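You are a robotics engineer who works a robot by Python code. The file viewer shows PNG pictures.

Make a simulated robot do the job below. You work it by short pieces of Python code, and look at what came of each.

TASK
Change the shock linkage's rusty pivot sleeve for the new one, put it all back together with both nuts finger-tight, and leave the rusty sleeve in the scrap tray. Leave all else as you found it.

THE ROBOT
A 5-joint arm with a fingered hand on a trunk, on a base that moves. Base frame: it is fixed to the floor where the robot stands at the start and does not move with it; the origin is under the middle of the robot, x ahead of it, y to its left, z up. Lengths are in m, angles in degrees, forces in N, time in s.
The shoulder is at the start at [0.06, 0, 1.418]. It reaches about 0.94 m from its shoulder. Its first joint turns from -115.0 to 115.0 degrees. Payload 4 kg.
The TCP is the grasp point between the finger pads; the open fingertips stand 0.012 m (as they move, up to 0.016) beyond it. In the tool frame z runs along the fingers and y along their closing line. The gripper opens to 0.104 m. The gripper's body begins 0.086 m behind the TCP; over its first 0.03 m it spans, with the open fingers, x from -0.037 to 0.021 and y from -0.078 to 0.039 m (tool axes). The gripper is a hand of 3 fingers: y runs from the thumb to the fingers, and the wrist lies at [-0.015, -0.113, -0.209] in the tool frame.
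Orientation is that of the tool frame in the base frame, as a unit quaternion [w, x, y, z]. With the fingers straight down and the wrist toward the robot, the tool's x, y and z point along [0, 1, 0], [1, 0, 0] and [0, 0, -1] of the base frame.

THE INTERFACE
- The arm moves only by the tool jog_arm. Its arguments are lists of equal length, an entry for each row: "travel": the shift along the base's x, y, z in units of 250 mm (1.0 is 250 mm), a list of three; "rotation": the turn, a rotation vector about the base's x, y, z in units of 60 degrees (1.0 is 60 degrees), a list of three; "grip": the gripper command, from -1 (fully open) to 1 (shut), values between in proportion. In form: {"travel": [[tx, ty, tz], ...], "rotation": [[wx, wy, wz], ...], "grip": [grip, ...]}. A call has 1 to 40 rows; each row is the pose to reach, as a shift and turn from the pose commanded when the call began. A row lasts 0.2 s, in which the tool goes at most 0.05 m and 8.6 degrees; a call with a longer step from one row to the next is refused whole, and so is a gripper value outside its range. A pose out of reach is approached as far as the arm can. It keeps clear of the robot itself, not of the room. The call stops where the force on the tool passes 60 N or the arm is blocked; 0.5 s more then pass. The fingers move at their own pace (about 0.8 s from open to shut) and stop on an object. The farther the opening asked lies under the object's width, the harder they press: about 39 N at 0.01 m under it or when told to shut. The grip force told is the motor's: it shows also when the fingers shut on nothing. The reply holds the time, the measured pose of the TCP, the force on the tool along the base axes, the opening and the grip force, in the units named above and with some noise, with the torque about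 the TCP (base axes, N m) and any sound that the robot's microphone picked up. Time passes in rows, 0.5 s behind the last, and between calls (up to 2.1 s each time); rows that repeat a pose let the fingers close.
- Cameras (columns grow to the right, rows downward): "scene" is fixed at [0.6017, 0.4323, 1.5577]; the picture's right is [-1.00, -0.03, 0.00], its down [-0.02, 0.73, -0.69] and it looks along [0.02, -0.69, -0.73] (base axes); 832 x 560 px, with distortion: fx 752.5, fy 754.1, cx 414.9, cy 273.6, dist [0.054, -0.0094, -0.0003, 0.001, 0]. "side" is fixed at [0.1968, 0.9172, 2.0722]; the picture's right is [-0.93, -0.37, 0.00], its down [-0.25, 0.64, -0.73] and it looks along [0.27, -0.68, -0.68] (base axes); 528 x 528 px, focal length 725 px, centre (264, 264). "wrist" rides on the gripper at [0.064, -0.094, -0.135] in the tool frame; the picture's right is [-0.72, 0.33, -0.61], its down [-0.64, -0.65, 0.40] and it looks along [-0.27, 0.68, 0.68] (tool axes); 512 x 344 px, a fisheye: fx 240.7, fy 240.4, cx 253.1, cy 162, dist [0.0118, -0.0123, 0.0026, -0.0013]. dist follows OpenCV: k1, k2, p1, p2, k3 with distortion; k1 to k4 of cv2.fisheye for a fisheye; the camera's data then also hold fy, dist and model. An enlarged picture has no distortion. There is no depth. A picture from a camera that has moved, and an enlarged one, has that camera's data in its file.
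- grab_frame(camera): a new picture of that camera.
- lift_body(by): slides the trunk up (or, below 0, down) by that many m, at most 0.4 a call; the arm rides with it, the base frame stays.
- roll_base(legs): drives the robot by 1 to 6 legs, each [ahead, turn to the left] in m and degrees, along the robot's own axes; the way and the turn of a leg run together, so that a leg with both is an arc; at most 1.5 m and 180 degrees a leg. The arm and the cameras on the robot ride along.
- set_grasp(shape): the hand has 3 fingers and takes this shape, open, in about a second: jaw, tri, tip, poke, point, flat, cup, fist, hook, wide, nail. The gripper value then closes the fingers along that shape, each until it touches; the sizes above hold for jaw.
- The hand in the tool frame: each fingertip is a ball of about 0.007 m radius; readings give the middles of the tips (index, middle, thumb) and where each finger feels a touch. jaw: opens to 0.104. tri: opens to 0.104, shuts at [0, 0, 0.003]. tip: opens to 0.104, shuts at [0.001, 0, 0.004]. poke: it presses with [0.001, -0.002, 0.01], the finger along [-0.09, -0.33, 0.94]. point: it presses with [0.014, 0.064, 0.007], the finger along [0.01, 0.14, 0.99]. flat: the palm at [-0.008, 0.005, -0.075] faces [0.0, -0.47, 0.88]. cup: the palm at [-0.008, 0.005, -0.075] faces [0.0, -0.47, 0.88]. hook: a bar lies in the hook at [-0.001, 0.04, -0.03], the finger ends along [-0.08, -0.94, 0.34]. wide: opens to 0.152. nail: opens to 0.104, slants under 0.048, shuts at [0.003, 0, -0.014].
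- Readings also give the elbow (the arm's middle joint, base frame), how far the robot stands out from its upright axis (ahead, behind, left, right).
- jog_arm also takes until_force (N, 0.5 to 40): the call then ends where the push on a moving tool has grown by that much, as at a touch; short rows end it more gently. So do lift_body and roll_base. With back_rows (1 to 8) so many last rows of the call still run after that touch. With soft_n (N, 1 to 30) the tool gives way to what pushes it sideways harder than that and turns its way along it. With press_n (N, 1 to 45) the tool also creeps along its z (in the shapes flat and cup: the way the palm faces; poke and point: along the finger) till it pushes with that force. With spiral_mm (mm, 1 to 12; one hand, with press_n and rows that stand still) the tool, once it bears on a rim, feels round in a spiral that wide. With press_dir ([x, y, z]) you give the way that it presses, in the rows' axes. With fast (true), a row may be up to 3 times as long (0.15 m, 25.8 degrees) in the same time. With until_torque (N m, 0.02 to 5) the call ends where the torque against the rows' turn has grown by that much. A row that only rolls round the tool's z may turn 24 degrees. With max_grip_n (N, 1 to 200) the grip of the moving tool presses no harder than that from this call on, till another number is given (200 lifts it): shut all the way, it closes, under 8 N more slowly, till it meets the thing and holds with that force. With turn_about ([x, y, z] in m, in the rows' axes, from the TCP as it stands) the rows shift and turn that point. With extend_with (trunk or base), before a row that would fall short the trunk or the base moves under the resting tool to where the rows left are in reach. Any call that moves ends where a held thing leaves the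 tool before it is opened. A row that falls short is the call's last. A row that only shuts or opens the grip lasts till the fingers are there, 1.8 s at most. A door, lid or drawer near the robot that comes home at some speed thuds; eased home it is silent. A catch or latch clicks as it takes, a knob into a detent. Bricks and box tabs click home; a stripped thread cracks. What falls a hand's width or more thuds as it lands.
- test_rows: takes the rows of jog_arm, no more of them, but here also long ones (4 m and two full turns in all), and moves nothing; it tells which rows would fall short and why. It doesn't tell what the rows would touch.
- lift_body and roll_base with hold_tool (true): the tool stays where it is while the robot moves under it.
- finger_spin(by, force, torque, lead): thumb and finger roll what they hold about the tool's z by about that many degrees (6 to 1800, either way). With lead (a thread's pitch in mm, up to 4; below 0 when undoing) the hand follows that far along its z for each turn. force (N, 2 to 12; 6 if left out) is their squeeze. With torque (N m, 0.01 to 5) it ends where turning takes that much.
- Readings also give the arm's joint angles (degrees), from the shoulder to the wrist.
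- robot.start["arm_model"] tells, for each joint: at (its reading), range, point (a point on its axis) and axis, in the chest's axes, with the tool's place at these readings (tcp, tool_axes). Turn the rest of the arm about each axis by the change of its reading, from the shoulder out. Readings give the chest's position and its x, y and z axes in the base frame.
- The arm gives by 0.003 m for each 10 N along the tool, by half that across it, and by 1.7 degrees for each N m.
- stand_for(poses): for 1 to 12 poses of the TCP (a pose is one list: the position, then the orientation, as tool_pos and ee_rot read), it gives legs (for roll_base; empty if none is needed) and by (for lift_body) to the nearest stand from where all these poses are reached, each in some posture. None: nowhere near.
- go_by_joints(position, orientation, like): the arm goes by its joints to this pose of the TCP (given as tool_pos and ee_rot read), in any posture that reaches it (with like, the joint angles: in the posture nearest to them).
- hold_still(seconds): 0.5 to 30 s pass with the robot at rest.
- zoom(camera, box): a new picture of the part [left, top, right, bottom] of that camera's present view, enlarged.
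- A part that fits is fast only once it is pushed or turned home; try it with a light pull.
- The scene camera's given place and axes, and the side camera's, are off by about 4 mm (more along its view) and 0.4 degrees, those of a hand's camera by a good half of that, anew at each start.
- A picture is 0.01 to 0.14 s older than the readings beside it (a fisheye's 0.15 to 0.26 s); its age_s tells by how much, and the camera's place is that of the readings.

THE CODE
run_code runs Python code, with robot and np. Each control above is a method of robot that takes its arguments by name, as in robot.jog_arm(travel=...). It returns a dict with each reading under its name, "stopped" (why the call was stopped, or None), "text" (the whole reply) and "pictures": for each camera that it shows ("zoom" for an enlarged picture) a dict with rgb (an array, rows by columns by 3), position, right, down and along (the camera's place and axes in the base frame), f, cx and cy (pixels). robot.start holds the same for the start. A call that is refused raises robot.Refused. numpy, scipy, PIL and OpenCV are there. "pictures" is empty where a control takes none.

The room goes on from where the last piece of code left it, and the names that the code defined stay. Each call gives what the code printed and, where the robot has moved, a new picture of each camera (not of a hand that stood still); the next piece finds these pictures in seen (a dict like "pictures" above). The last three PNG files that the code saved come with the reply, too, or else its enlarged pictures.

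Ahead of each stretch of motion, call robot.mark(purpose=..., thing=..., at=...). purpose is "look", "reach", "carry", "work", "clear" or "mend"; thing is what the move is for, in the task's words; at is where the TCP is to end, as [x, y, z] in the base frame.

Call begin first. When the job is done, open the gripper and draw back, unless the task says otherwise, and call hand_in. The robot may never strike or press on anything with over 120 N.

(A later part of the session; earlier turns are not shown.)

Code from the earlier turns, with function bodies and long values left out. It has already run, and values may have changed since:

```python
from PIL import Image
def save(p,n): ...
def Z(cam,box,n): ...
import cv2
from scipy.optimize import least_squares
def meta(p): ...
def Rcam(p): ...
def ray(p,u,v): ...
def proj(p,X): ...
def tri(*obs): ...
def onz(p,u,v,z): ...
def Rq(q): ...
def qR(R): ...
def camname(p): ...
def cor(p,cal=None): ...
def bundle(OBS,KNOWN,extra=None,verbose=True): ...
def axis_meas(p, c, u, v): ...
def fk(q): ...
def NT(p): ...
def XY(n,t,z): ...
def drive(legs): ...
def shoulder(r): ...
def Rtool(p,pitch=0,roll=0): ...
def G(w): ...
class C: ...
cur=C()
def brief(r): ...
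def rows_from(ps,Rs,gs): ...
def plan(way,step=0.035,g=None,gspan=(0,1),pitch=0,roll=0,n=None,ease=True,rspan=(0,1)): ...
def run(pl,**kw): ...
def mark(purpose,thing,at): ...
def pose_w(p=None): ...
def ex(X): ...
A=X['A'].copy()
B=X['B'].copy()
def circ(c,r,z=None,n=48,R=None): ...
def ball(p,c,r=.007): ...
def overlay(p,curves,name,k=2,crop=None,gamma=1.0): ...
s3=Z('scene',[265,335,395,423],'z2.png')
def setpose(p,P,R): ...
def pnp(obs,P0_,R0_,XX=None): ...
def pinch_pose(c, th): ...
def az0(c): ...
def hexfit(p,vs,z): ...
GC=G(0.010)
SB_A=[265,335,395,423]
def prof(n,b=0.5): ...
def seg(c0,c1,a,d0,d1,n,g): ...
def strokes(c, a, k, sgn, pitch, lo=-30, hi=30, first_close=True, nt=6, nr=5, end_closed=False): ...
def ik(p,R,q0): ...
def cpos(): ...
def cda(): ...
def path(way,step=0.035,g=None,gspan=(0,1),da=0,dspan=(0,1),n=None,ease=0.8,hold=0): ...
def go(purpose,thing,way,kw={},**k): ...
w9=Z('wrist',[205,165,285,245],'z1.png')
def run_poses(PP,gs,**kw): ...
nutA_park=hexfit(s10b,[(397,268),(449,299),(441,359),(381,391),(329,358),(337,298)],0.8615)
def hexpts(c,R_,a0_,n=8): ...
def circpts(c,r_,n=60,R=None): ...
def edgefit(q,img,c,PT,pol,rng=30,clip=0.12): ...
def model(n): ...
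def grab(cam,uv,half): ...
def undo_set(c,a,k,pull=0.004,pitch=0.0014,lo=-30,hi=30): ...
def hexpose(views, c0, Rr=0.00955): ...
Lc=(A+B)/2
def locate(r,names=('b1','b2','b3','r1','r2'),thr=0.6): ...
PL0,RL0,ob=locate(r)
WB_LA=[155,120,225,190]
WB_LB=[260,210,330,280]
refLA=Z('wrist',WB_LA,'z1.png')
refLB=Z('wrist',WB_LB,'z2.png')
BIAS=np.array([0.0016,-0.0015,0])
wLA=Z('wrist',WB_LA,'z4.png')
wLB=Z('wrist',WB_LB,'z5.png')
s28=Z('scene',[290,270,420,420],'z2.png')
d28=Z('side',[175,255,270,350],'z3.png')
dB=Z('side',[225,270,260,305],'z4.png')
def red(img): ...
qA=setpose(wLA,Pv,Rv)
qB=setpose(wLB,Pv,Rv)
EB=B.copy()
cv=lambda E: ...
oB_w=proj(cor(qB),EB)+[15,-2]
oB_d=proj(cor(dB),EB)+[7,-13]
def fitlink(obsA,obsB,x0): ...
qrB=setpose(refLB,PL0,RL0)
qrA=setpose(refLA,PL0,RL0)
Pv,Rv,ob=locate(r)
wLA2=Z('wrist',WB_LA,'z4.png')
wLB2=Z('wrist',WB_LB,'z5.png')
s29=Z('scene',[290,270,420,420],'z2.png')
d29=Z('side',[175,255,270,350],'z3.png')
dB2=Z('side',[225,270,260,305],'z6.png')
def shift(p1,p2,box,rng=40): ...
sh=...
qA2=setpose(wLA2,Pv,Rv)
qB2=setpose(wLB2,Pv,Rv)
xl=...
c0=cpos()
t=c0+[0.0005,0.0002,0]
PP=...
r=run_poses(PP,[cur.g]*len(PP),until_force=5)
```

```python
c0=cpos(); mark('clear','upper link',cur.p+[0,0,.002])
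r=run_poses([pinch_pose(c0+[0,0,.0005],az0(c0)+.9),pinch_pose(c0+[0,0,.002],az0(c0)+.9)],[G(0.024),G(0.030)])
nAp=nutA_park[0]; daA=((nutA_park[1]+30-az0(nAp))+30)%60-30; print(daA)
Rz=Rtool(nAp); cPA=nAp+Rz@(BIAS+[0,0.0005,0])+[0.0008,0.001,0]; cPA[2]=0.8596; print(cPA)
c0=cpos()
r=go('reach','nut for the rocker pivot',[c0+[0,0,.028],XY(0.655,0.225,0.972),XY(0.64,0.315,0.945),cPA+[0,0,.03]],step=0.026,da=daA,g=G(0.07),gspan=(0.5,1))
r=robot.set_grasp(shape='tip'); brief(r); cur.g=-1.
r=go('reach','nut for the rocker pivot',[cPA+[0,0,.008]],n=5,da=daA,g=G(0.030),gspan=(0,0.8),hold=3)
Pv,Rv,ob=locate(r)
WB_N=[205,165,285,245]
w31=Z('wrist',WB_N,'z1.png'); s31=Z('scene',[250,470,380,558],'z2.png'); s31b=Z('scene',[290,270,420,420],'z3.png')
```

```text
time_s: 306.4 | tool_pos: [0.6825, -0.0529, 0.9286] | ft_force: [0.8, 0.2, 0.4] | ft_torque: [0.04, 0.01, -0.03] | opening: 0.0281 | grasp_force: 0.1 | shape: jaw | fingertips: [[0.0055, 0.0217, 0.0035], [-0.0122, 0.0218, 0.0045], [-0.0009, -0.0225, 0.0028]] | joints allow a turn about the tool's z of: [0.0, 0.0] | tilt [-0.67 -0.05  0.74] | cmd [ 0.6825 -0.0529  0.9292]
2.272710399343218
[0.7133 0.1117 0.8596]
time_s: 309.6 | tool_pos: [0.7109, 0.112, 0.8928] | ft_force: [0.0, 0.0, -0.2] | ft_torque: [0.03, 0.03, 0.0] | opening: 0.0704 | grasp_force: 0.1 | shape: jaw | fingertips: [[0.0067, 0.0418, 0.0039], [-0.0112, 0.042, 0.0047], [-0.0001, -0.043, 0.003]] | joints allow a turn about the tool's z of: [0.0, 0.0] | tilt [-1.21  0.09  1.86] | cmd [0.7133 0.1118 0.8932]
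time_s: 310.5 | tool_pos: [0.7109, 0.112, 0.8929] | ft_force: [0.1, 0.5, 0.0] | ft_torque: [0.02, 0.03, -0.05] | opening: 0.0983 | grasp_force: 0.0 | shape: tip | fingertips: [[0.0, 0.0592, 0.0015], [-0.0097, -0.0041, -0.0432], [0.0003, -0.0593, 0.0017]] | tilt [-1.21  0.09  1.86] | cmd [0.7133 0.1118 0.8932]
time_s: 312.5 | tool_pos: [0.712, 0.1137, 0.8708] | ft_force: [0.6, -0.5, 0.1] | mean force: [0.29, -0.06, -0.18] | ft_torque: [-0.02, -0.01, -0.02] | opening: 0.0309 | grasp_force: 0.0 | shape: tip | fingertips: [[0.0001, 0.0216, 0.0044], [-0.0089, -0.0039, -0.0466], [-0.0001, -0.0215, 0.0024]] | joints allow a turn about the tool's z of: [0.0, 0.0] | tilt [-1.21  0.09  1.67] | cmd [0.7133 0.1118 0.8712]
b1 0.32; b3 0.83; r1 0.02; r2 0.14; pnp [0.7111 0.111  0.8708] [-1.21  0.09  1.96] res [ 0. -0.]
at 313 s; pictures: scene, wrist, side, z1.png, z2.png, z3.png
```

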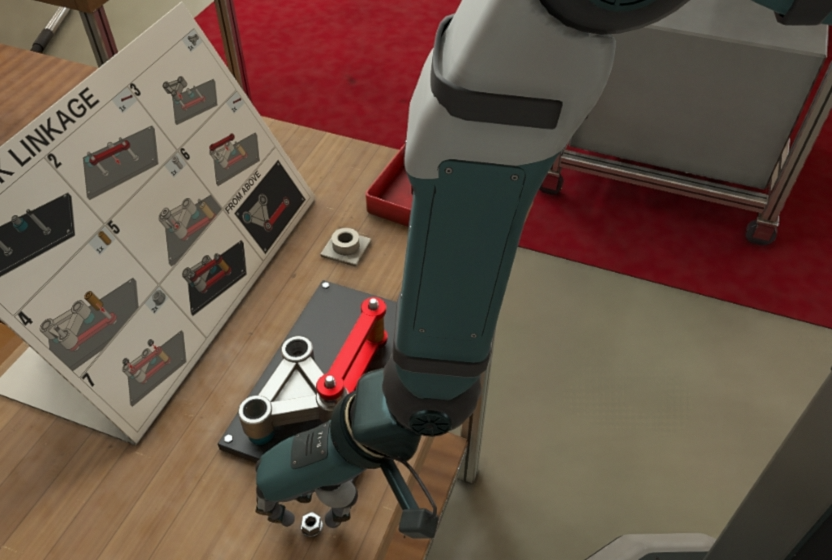

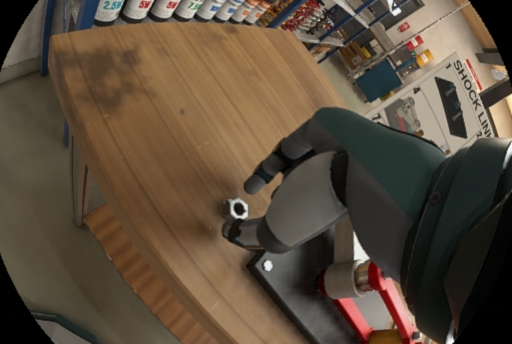

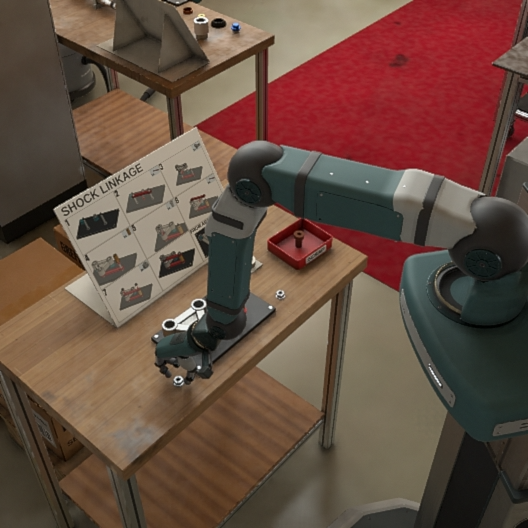

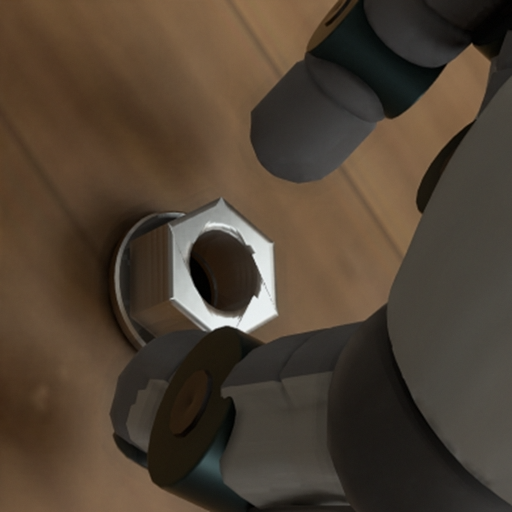

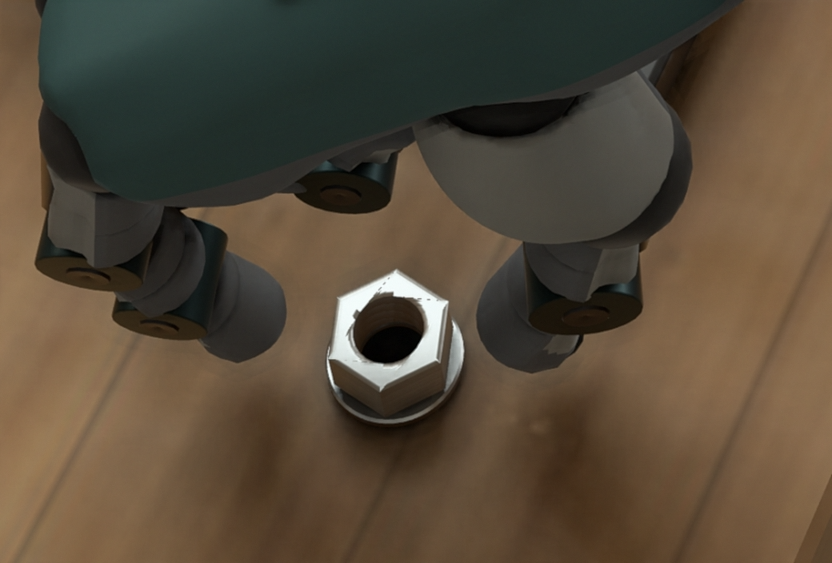

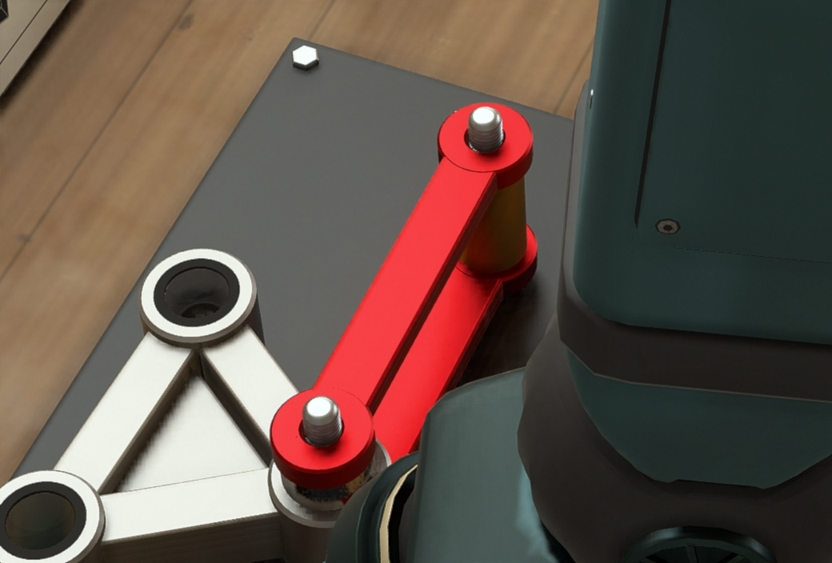

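```python
def intool(p,u,v,zt):
    q=cor(setpose(p,np.zeros(3),np.eye(3))); o,d=ray(q,u,v); o=o+BIAS; return o+d*(zt-o[2])/d[2]
print('held ref',intool(w9,268,245,0.001))
nt=intool(w31,224,271,0.0086); print(nt)
d=cur.R@np.array([nt[0]-0.0003,nt[1]+0.0003,0]); tgt=cpos()+d*[1,1,0]; tgt[2]=0.8597
r=go('reach','nut for the rocker pivot',[tgt],n=3,ease=0,da=daA,g=G(0.026),kw=dict(until_force=2))
c0=cpos()
r=run_poses([(cur.p,cur.R)]*2,[GC]*2,max_grip_n=8)
w32=Z('wrist',WB_N,'z1.png'); s32=Z('scene',[250,470,380,558],'z2.png')
```

```text
held ref [0.0002 0.0015 0.001 ]
[ 0.0007 -0.0003  0.0086]
time_s: 313.5 | tool_pos: [0.7133, 0.1118, 0.8628] | ft_force: [-0.1, 0.5, 1.4] | ft_torque: [0.01, 0.01, 0.03] | opening: 0.0261 | grasp_force: 0.1 | shape: tip | fingertips: [[0.0018, 0.0199, 0.0036], [-0.0089, -0.0039, -0.0466], [-0.0003, -0.0206, 0.0032]] | touch: [[0.0048, 0.022, 0.0125], -, -] | joints allow a turn about the tool's z of: [0.0, 0.0] | tilt [-1.21  0.09  1.87] | cmd [0.7133 0.1121 0.8633]
time_s: 315.2 | tool_pos: [0.7133, 0.1117, 0.8625] | ft_force: [0.2, 0.2, -1.0] | mean force: [0.32, 0.02, 0.79] | ft_torque: [-0.01, 0.01, 0.01] | opening: 0.0154 | grasp_force: 8.1 | shape: tip | fingertips: [[0.0012, 0.0124, 0.0039], [-0.0089, -0.0037, -0.0539], [-0.0003, -0.0152, 0.0028]] | touch: [[0.0015, 0.0072, 0.0045], -, [-0.0001, -0.01, 0.0025]] | joints allow a turn about the tool's z of: [0.0, 0.0] | tilt [-1.21  0.09  1.88] | cmd [0.7133 0.1121 0.8633]
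at 315 s; pictures: scene, wrist, side, z1.png, z2.png
```

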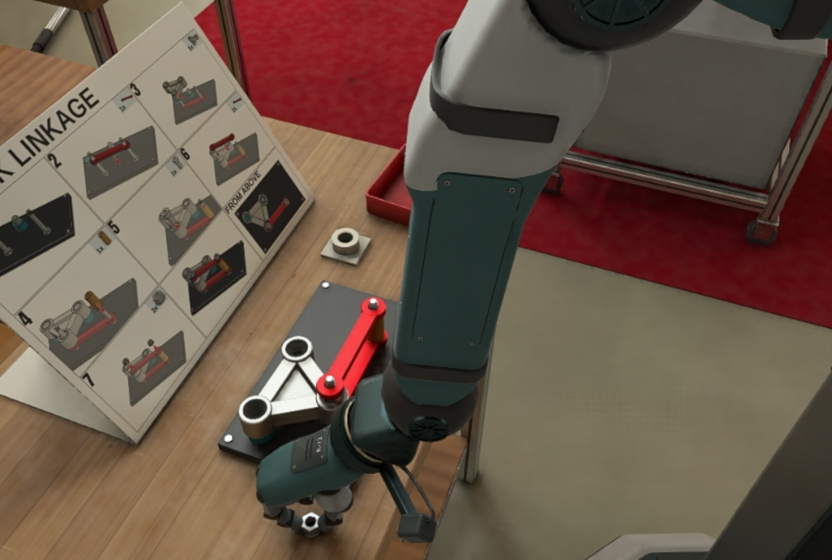

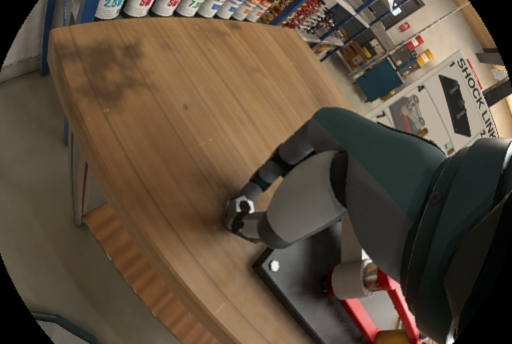

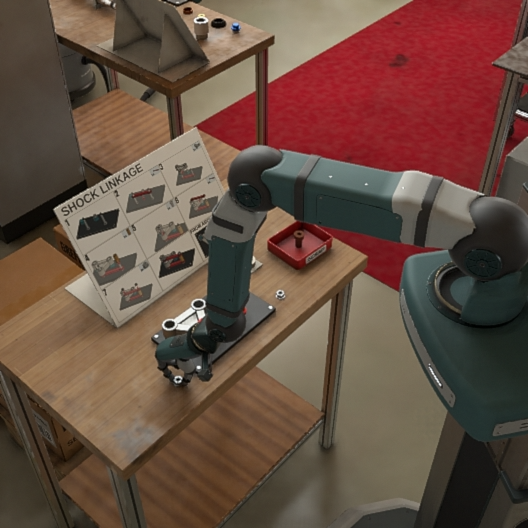

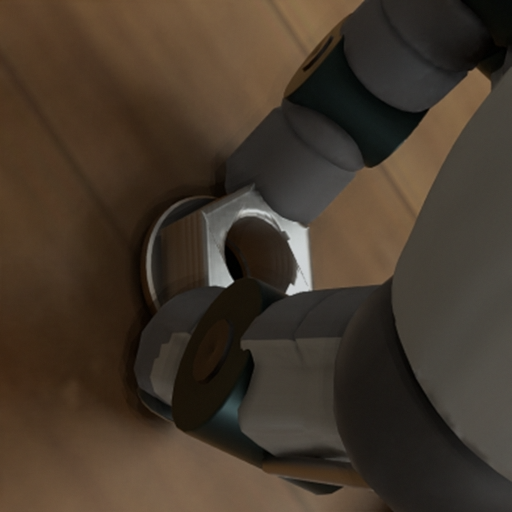

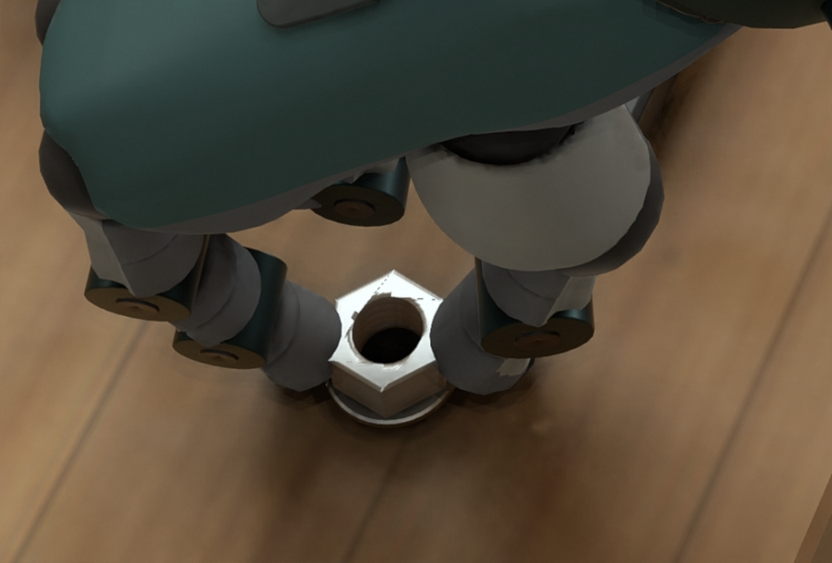

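```python
c0=cpos(); hN=np.array([0.7028,-0.0018,0.9515])
r=go('carry','nut for the rocker pivot',[c0+[0,0,.035],XY(0.645,0.305,0.958),hN+[0.001,0.012,.012],hN],step=0.022,da=daA,hold=2)
Pv,Rv,ob=locate(r,names=('b1','b2','b3'))
w33=Z('wrist',WB_N,'z1.png'); s33=Z('scene',SB_A,'z2.png'); d33=Z('side',[180,290,230,340],'z3.png')
```

```text
time_s: 318.4 | tool_pos: [0.7021, -0.0012, 0.954] | ft_force: [0.0, 0.5, 0.7] | mean force: [0.15, 0.33, 0.48] | ft_torque: [-0.01, -0.01, -0.02] | opening: 0.0164 | grasp_force: 8.1 | shape: tip | fingertips: [[0.001, 0.013, 0.0032], [-0.0088, -0.0015, -0.059], [0.0007, -0.015, 0.0019]] | touch: [[0.001, 0.0082, 0.003], -, [0.0006, -0.0091, 0.0024]] | joints allow a turn about the tool's z of: [0.0, 0.0] | tilt [-1.45  0.17  2.04] | cmd [ 0.7028 -0.0017  0.9551]
b1 0.93; b3 0.91; pnp [ 0.7027 -0.003   0.9523] [-1.42  0.18  2.12] res [-0.  0.  0. -0.]
at 318 s; pictures: scene, wrist, side, z1.png, z2.png, z3.png
```

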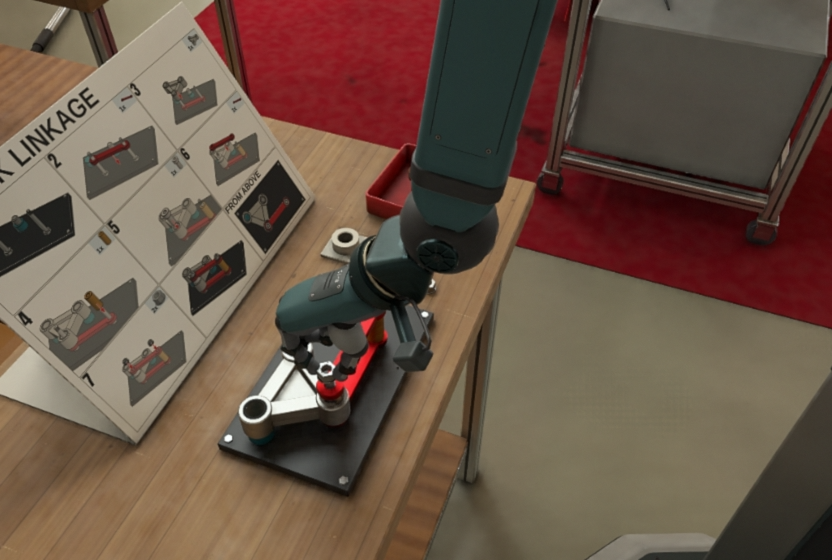

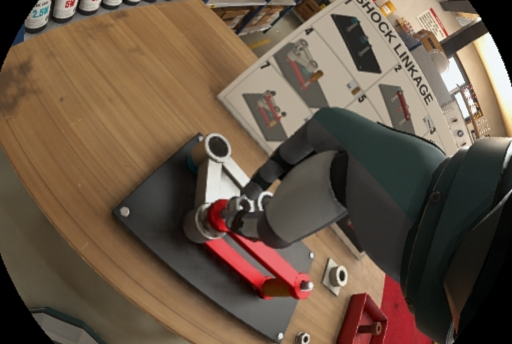

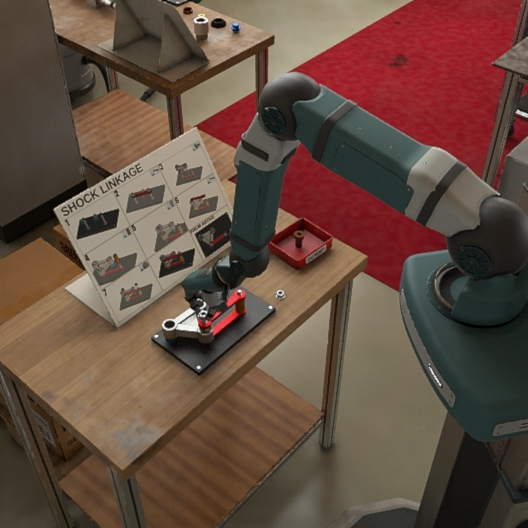

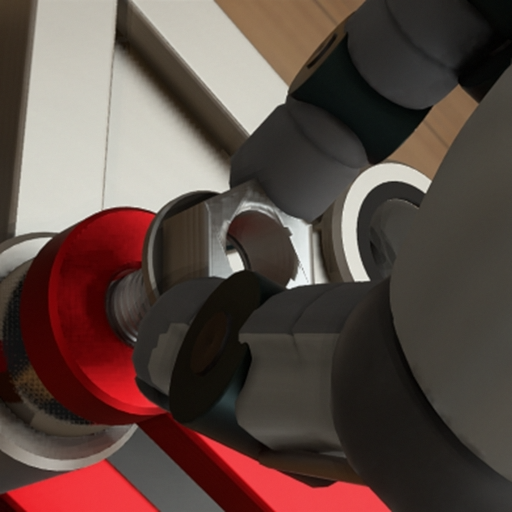

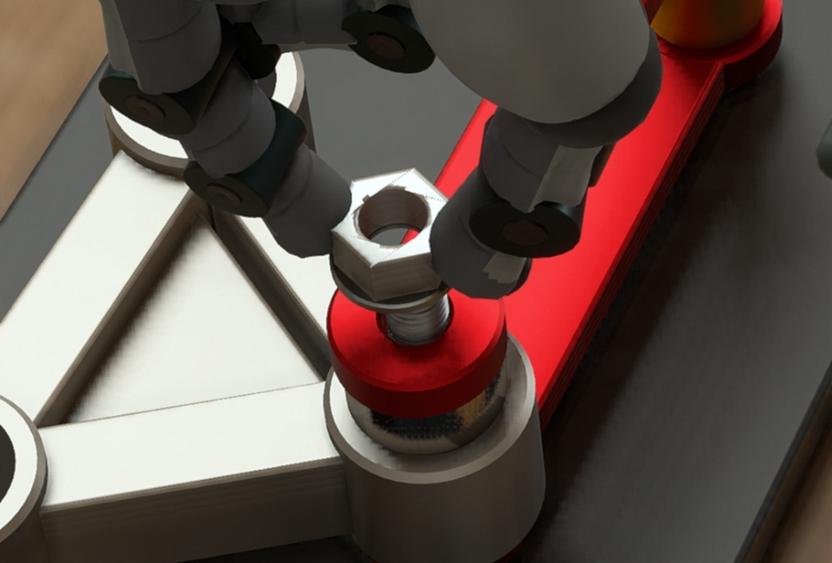

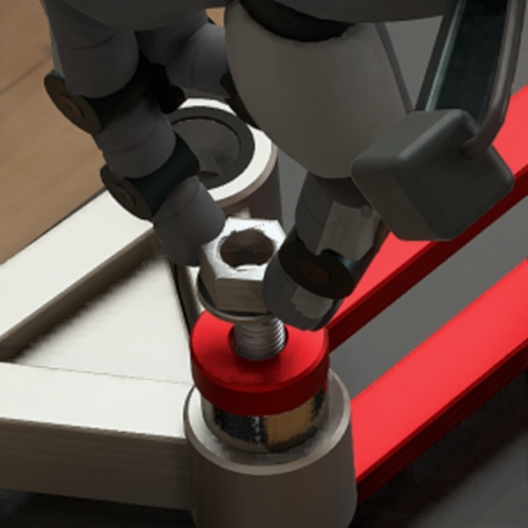

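```python
q33=setpose(w33,Pv,Rv)
T,e=tri((cor(s33),393,217),(cor(d33),246,248),(cor(q33),261,249)); print(T,e,T-A)
hp=hexpose([(s33,[(0,413,168),(3,371,265),(4,331,231),(5,351,181)]),(d33,[(0,278,219),(3,216,279),(4,204,246),(5,234,218)])],T); print(hp)
cv=[circ(T,.0095),circ(T-[0,0,.0103],.0105),circ(T-[0,0,.0118],.0105),circ(A,.0047,0.930),circ(A,.0135,0.9265)]
overlay(s33,cv,'z2.png',k=3,crop=(300,140,520,420),gamma=.7); overlay(q33,cv,'z1.png',crop=(20,150,360,430),gamma=.7); overlay(d33,cv,'z3.png',k=3,crop=(170,200,340,420),gamma=.7)
```

```text
[ 0.7034 -0.0033  0.9534] [0.0002 0.0003 0.0005] [0.0015 0.0001 0.0146]
(array([ 0.7041, -0.0056,  0.951 ]), array([0.0582, 0.0066, 0.9983]), np.float64(256.058571261809), np.float64(1.5162450299116903))
at 318 s; pictures: z2.png, z1.png, z3.png
```

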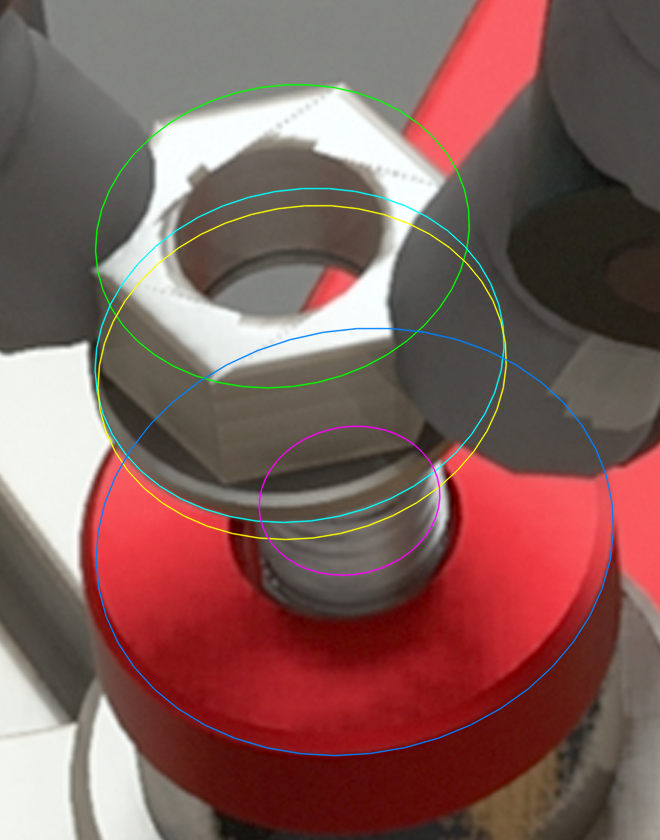

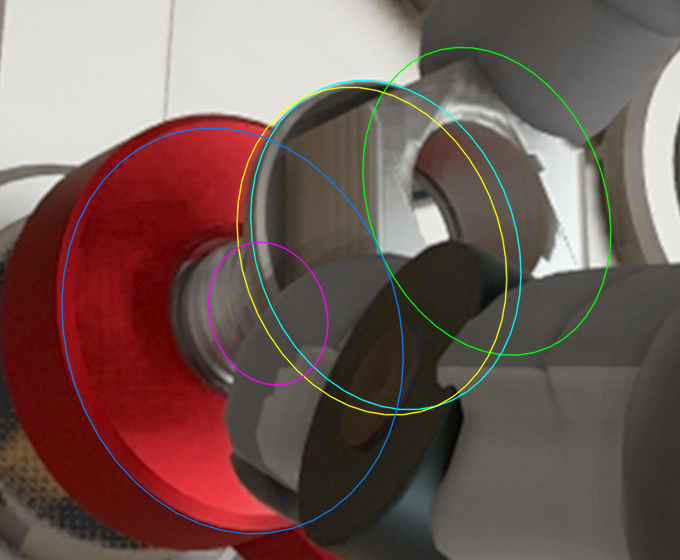

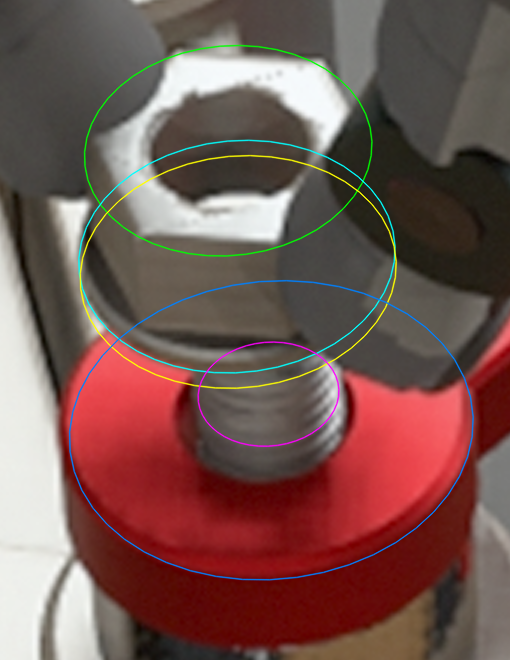

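```python
c0=cpos(); t=c0+[-0.0019,0.0013,0]
PP=[pinch_pose(t-[0,0,z],az0(t)+daA) for z in (.0005,.002,.004,.006,.008,.010,.012)]
mark('carry','nut for the rocker pivot',PP[-3][0])
r=run_poses(PP,[cur.g]*len(PP),until_force=2.5)
Pv,Rv,ob=locate(r,names=('b1','b2','b3'))
w34=Z('wrist',WB_N,'z1.png'); s34=Z('scene',SB_A,'z2.png'); d34=Z('side',[180,290,230,340],'z3.png')
```

```text
time_s: 320.2 | tool_pos: [0.7016, 0.0002, 0.9456] | ft_force: [0.0, -0.4, 0.9] | ft_torque: [-0.02, 0.01, -0.01] | opening: 0.0154 | grasp_force: 8.5 | shape: tip | fingertips: [[0.001, 0.013, 0.0032], [-0.0088, -0.0015, -0.059], [0.0003, -0.015, 0.0032]] | touch: [[0.0014, 0.0086, 0.0035], -, [0.0001, -0.0086, 0.0025]] | joints allow a turn about the tool's z of: [0.0, 0.0] | stopped in row 6: the force on the tool changed by as much as was asked; the commanded pose now lies on the row's line, as far along as the tool got | tilt [-1.45  0.17  1.91] | cmd [ 0.7009 -0.0004  0.9456]
b1 0.93; b3 0.93; pnp [ 0.7009 -0.0014  0.945 ] [-1.43  0.18  2.03] res [-0.  0.  0. -0.]
at 320 s; pictures: scene, wrist, side, z1.png, z2.png, z3.png
```

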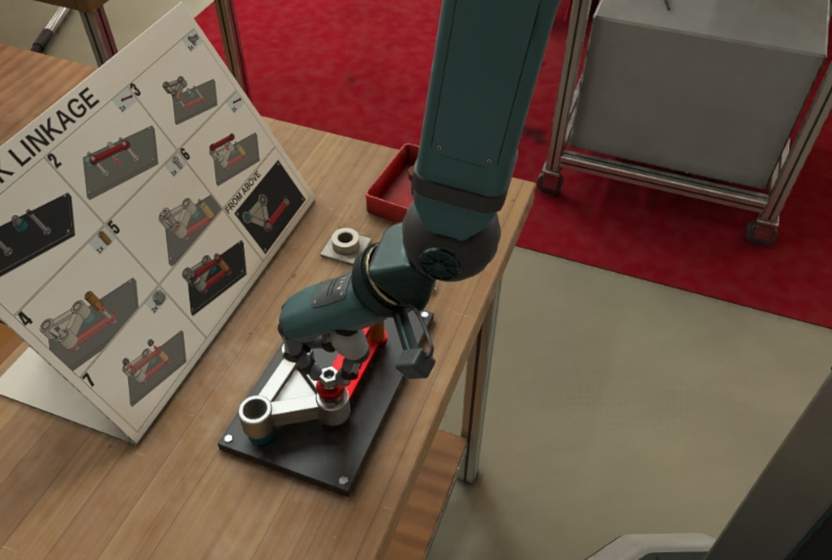

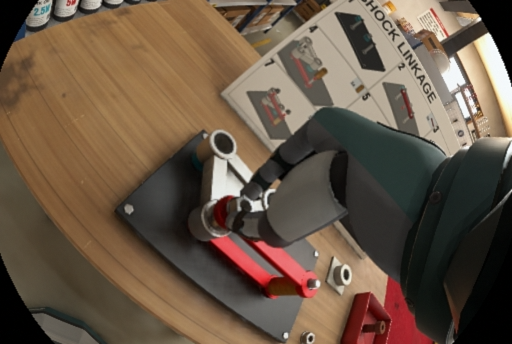

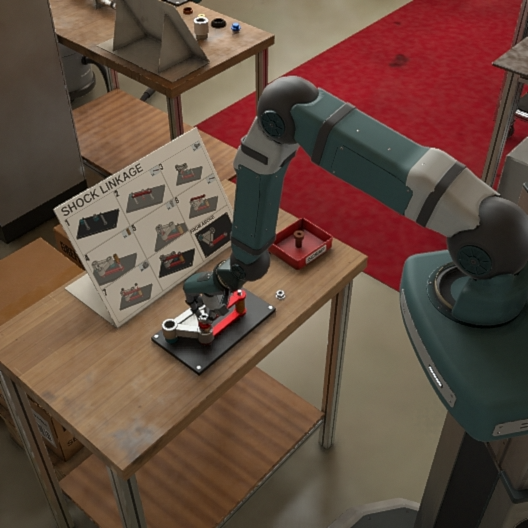

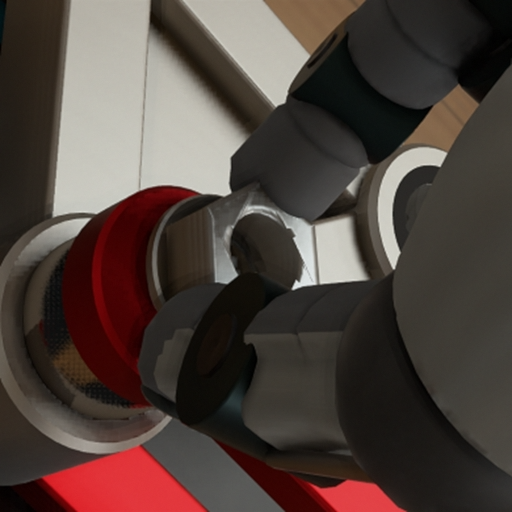

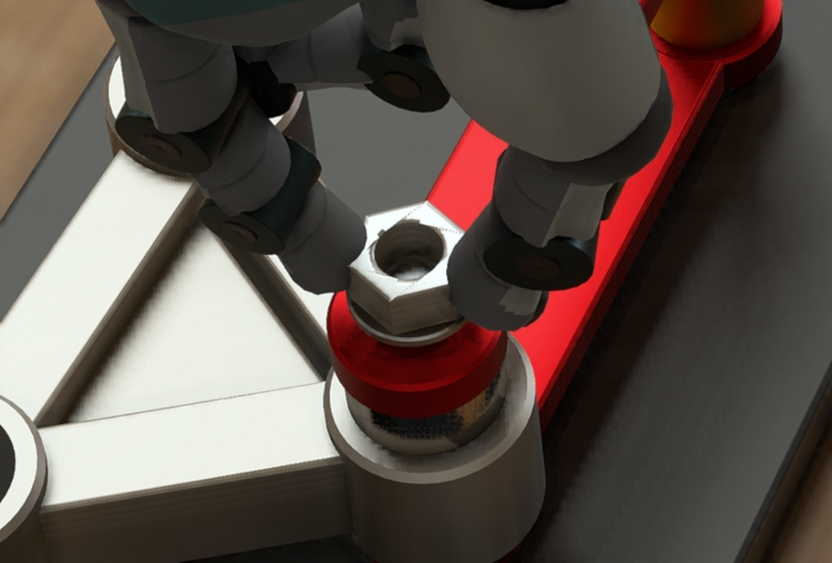

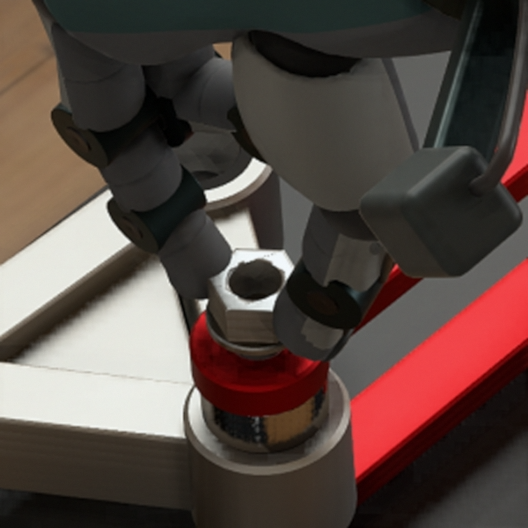

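```python
mark('work','nut for the rocker pivot',cur.p)
r=robot.finger_spin(by=120,force=6); brief(r); cur.g=G(r['opening'])
w35=Z('wrist',WB_N,'z1.png'); s35=Z('scene',SB_A,'z2.png'); d35=Z('side',[180,290,230,340],'z3.png')
```

```text
time_s: 329.1 | tool_pos: [0.7019, 0.0007, 0.9455] | ft_force: [0.1, -0.4, -0.5] | ft_torque: [-0.01, 0.05, -0.01] | opening: 0.0215 | grasp_force: 0.1 | shape: tip | fingertips: [[0.0049, 0.0156, 0.004], [-0.0088, -0.003, -0.0516], [-0.0053, -0.0174, 0.0025]] | fingers rolled: 120.0 | strokes: 4 | tilt [-1.38  0.08  1.85] | cmd [ 0.7009 -0.0004  0.9456]
at 329 s; pictures: scene, wrist, side, z1.png, z2.png, z3.png
```

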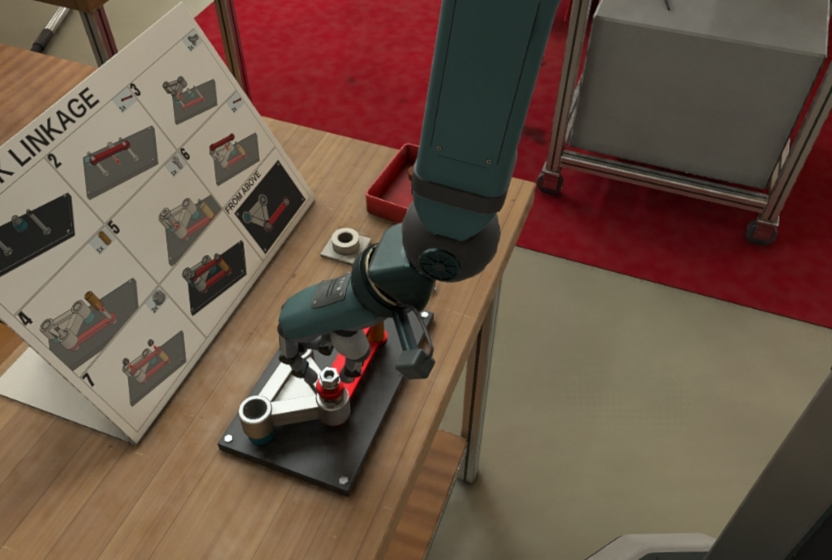

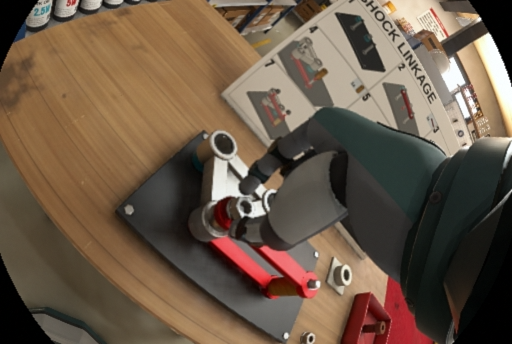

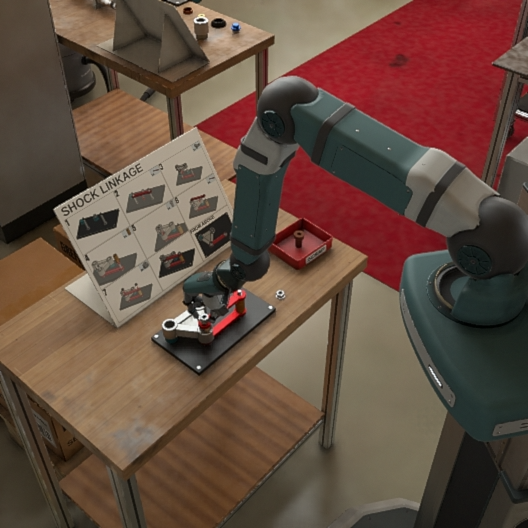

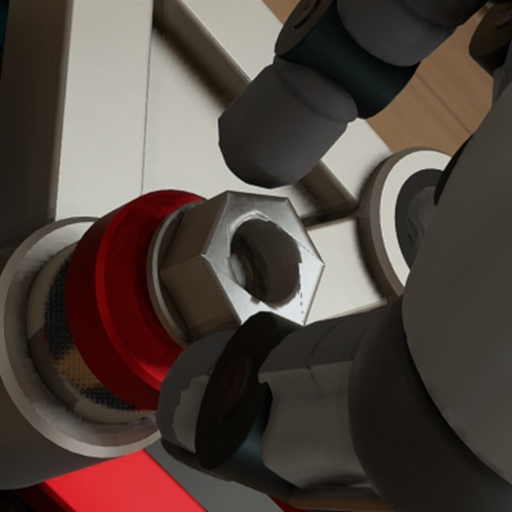

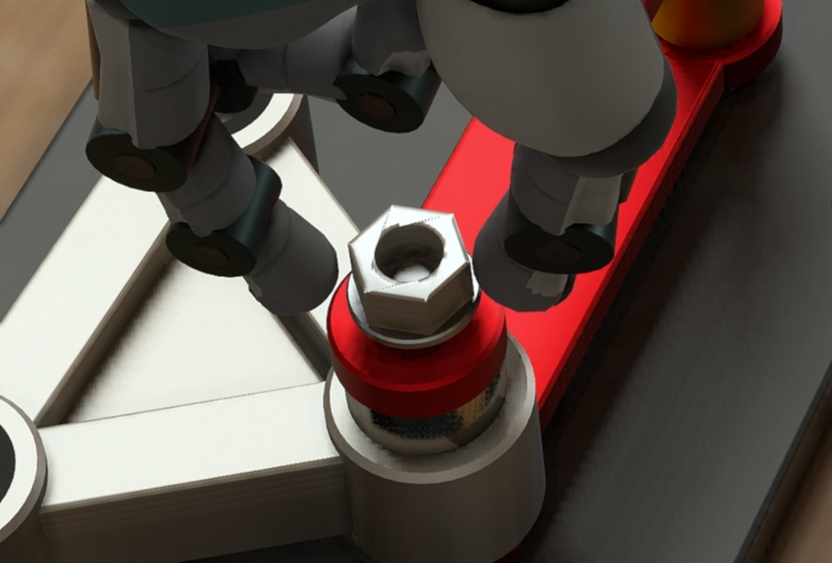

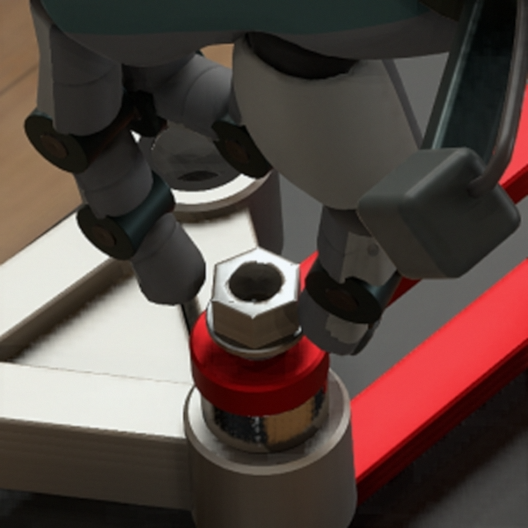

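```python
def nutrise(p,c,vs):
    V=np.array(vs,float); m=V.mean(0); q=cor(p); u0=proj(q,c); dv=proj(q,c+[0,0,.001])-u0
    h=(m-u0)@dv/(dv@dv); print('rise mm',round(h,2),'side px',((m-u0)-h*dv).round(1),'hex',round(hexfit(p,vs,c[2]+h/1000)[1],1)); return h
nutrise(s3,A,[(407,223),(463,242),(468,290),(417,322),(358,302),(356,255)])
nutrise(s35,A,[(392,205),(452,213),(470,261),(427,302),(365,292),(349,243)])
r=robot.finger_spin(by=360,force=6,lead=1.5); brief(r)
if r['stopped'] and 'wrist' in r['stopped']:
    r=robot.finger_spin(by=360,force=6); brief(r)
cur.g=G(r['opening'])
w36=Z('wrist',WB_N,'z1.png'); s36=Z('scene',SB_A,'z2.png')
```

```text
rise mm 0.23 side px [ 0.3 -0. ] hex -19.7
rise mm 5.42 side px [ 0.7 -0.1] hex -7.8
time_s: 351.8 | tool_pos: [0.7012, 0.0007, 0.945] | ft_force: [1.2, 0.1, -0.2] | mean force: [-2.08, 0.37, 0.29] | ft_torque: [0.0, 0.02, 0.0] | opening: 0.0209 | grasp_force: 0.0 | shape: tip | fingertips: [[0.0073, 0.0183, 0.0042], [-0.0079, -0.0029, -0.0507], [-0.0062, -0.018, 0.0037]] | fingers rolled: 358.0 | strokes: 10 | tilt [-1.38  0.08  1.86] | cmd [ 0.7009 -0.0004  0.9456]
at 352 s; pictures: scene, wrist, side, z1.png, z2.png
```

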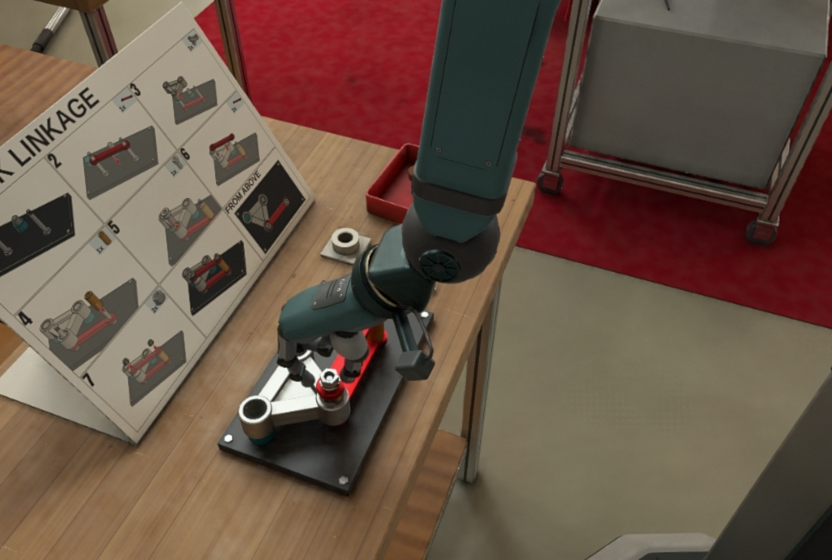

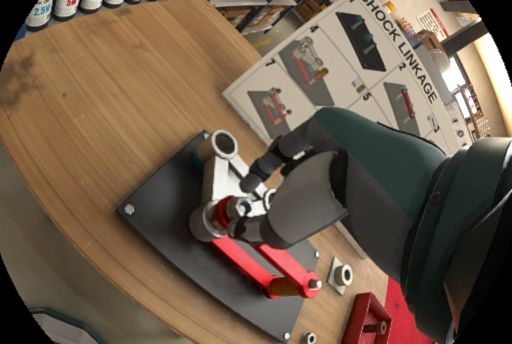

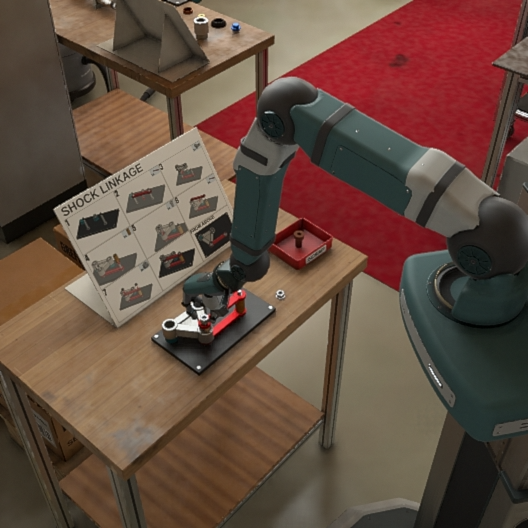

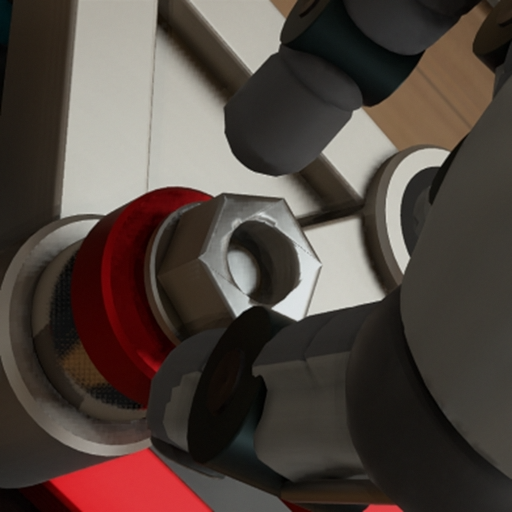

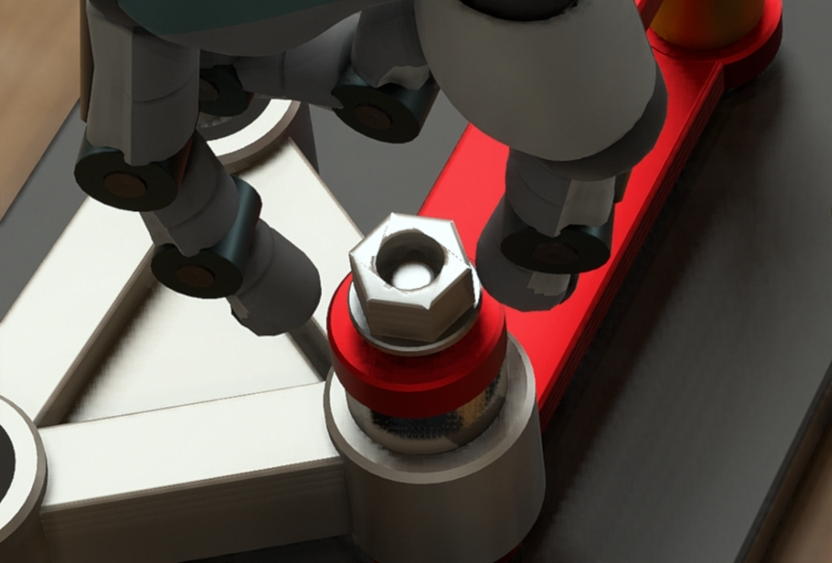

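```python
nutrise(s36,A,[(392,212),(452,219),(472,266),(430,309),(367,300),(349,251)])
cur.p=cur.p-[0,0,.0015]
c0=cpos()
r=go('work','nut for the rocker pivot',[c0+[0,0,-.0018]],n=2,ease=0,da=daA,g=G(0.022))
r=robot.finger_spin(by=1000,force=7,lead=1.5); brief(r); cur.g=G(r['opening']); print(r['text'])
w37=Z('wrist',WB_N,'z1.png'); s37=Z('scene',SB_A,'z2.png')
```

```text
rise mm 3.61 side px [ 0.9 -0.1] hex -6.3
time_s: 352.7 | tool_pos: [0.7003, 0.0009, 0.9445] | ft_force: [0.3, -0.4, 0.6] | ft_torque: [-0.01, 0.04, 0.03] | opening: 0.0197 | grasp_force: 0.1 | shape: tip | fingertips: [[-0.0005, 0.0177, 0.0046], [-0.0086, -0.0043, -0.047], [-0.0011, -0.0189, 0.004]] | joints allow a turn about the tool's z of: [0.0, 0.0] | tilt [-1.45  0.17  1.86] | cmd [ 0.7009 -0.0004  0.9423]
time_s: 404.3 | tool_pos: [0.7008, -0.0008, 0.9389] | ft_force: [-0.5, 0.4, 0.5] | mean force: [-0.32, 0.08, 0.03] | ft_torque: [0.01, -0.03, -0.01] | opening: 0.0192 | grasp_force: 0.0 | shape: tip | fingertips: [[0.0072, 0.0175, 0.0039], [-0.0095, -0.001, -0.0472], [-0.0073, -0.0178, 0.0035]] | fingers rolled: 997.0 | strokes: 25 | tilt [-1.45  0.17  2.03] | cmd [ 0.7009 -0.0004  0.9423]
time_s: 404.3
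tool_pos: [0.7008, -0.0008, 0.9389]
ee_rot: [0.009, 0.775, 0.632, -0.009]
ft_force: [-0.5, 0.4, 0.5]
mean force: [-0.32, 0.08, 0.03]
ft_torque: [0.01, -0.03, -0.01]
opening: 0.0192
grasp_force: 0.0
shape: tip
fingertips: [[0.0072, 0.0175, 0.0039], [-0.0095, -0.001, -0.0472], [-0.0073, -0.0178, 0.0035]]
joint angles: [47.1, 70.5, 0.0, 103.0, 0.0, -30.6, -2.3]
elbow: [0.5116, 0.0341, 1.497]
trunk travel left (down, up): [-0.931, 0.059]
robot x, y, heading: [0.1361, 0.0743, 33.6]
stands out: [0.47, 0.286, 0.326, 0.419]
chest position: [0.1381, 0.0743, 1.4177]
chest axes: [[0.8319, 0.555, -0.0001], [-0.555, 0.8319, 0.0002], [0.0002, -0.0001, 1.0]]
fingers rolled: 997.0
strokes: 25
at 404 s; pictures: scene, wrist, side, z1.png, z2.png
```

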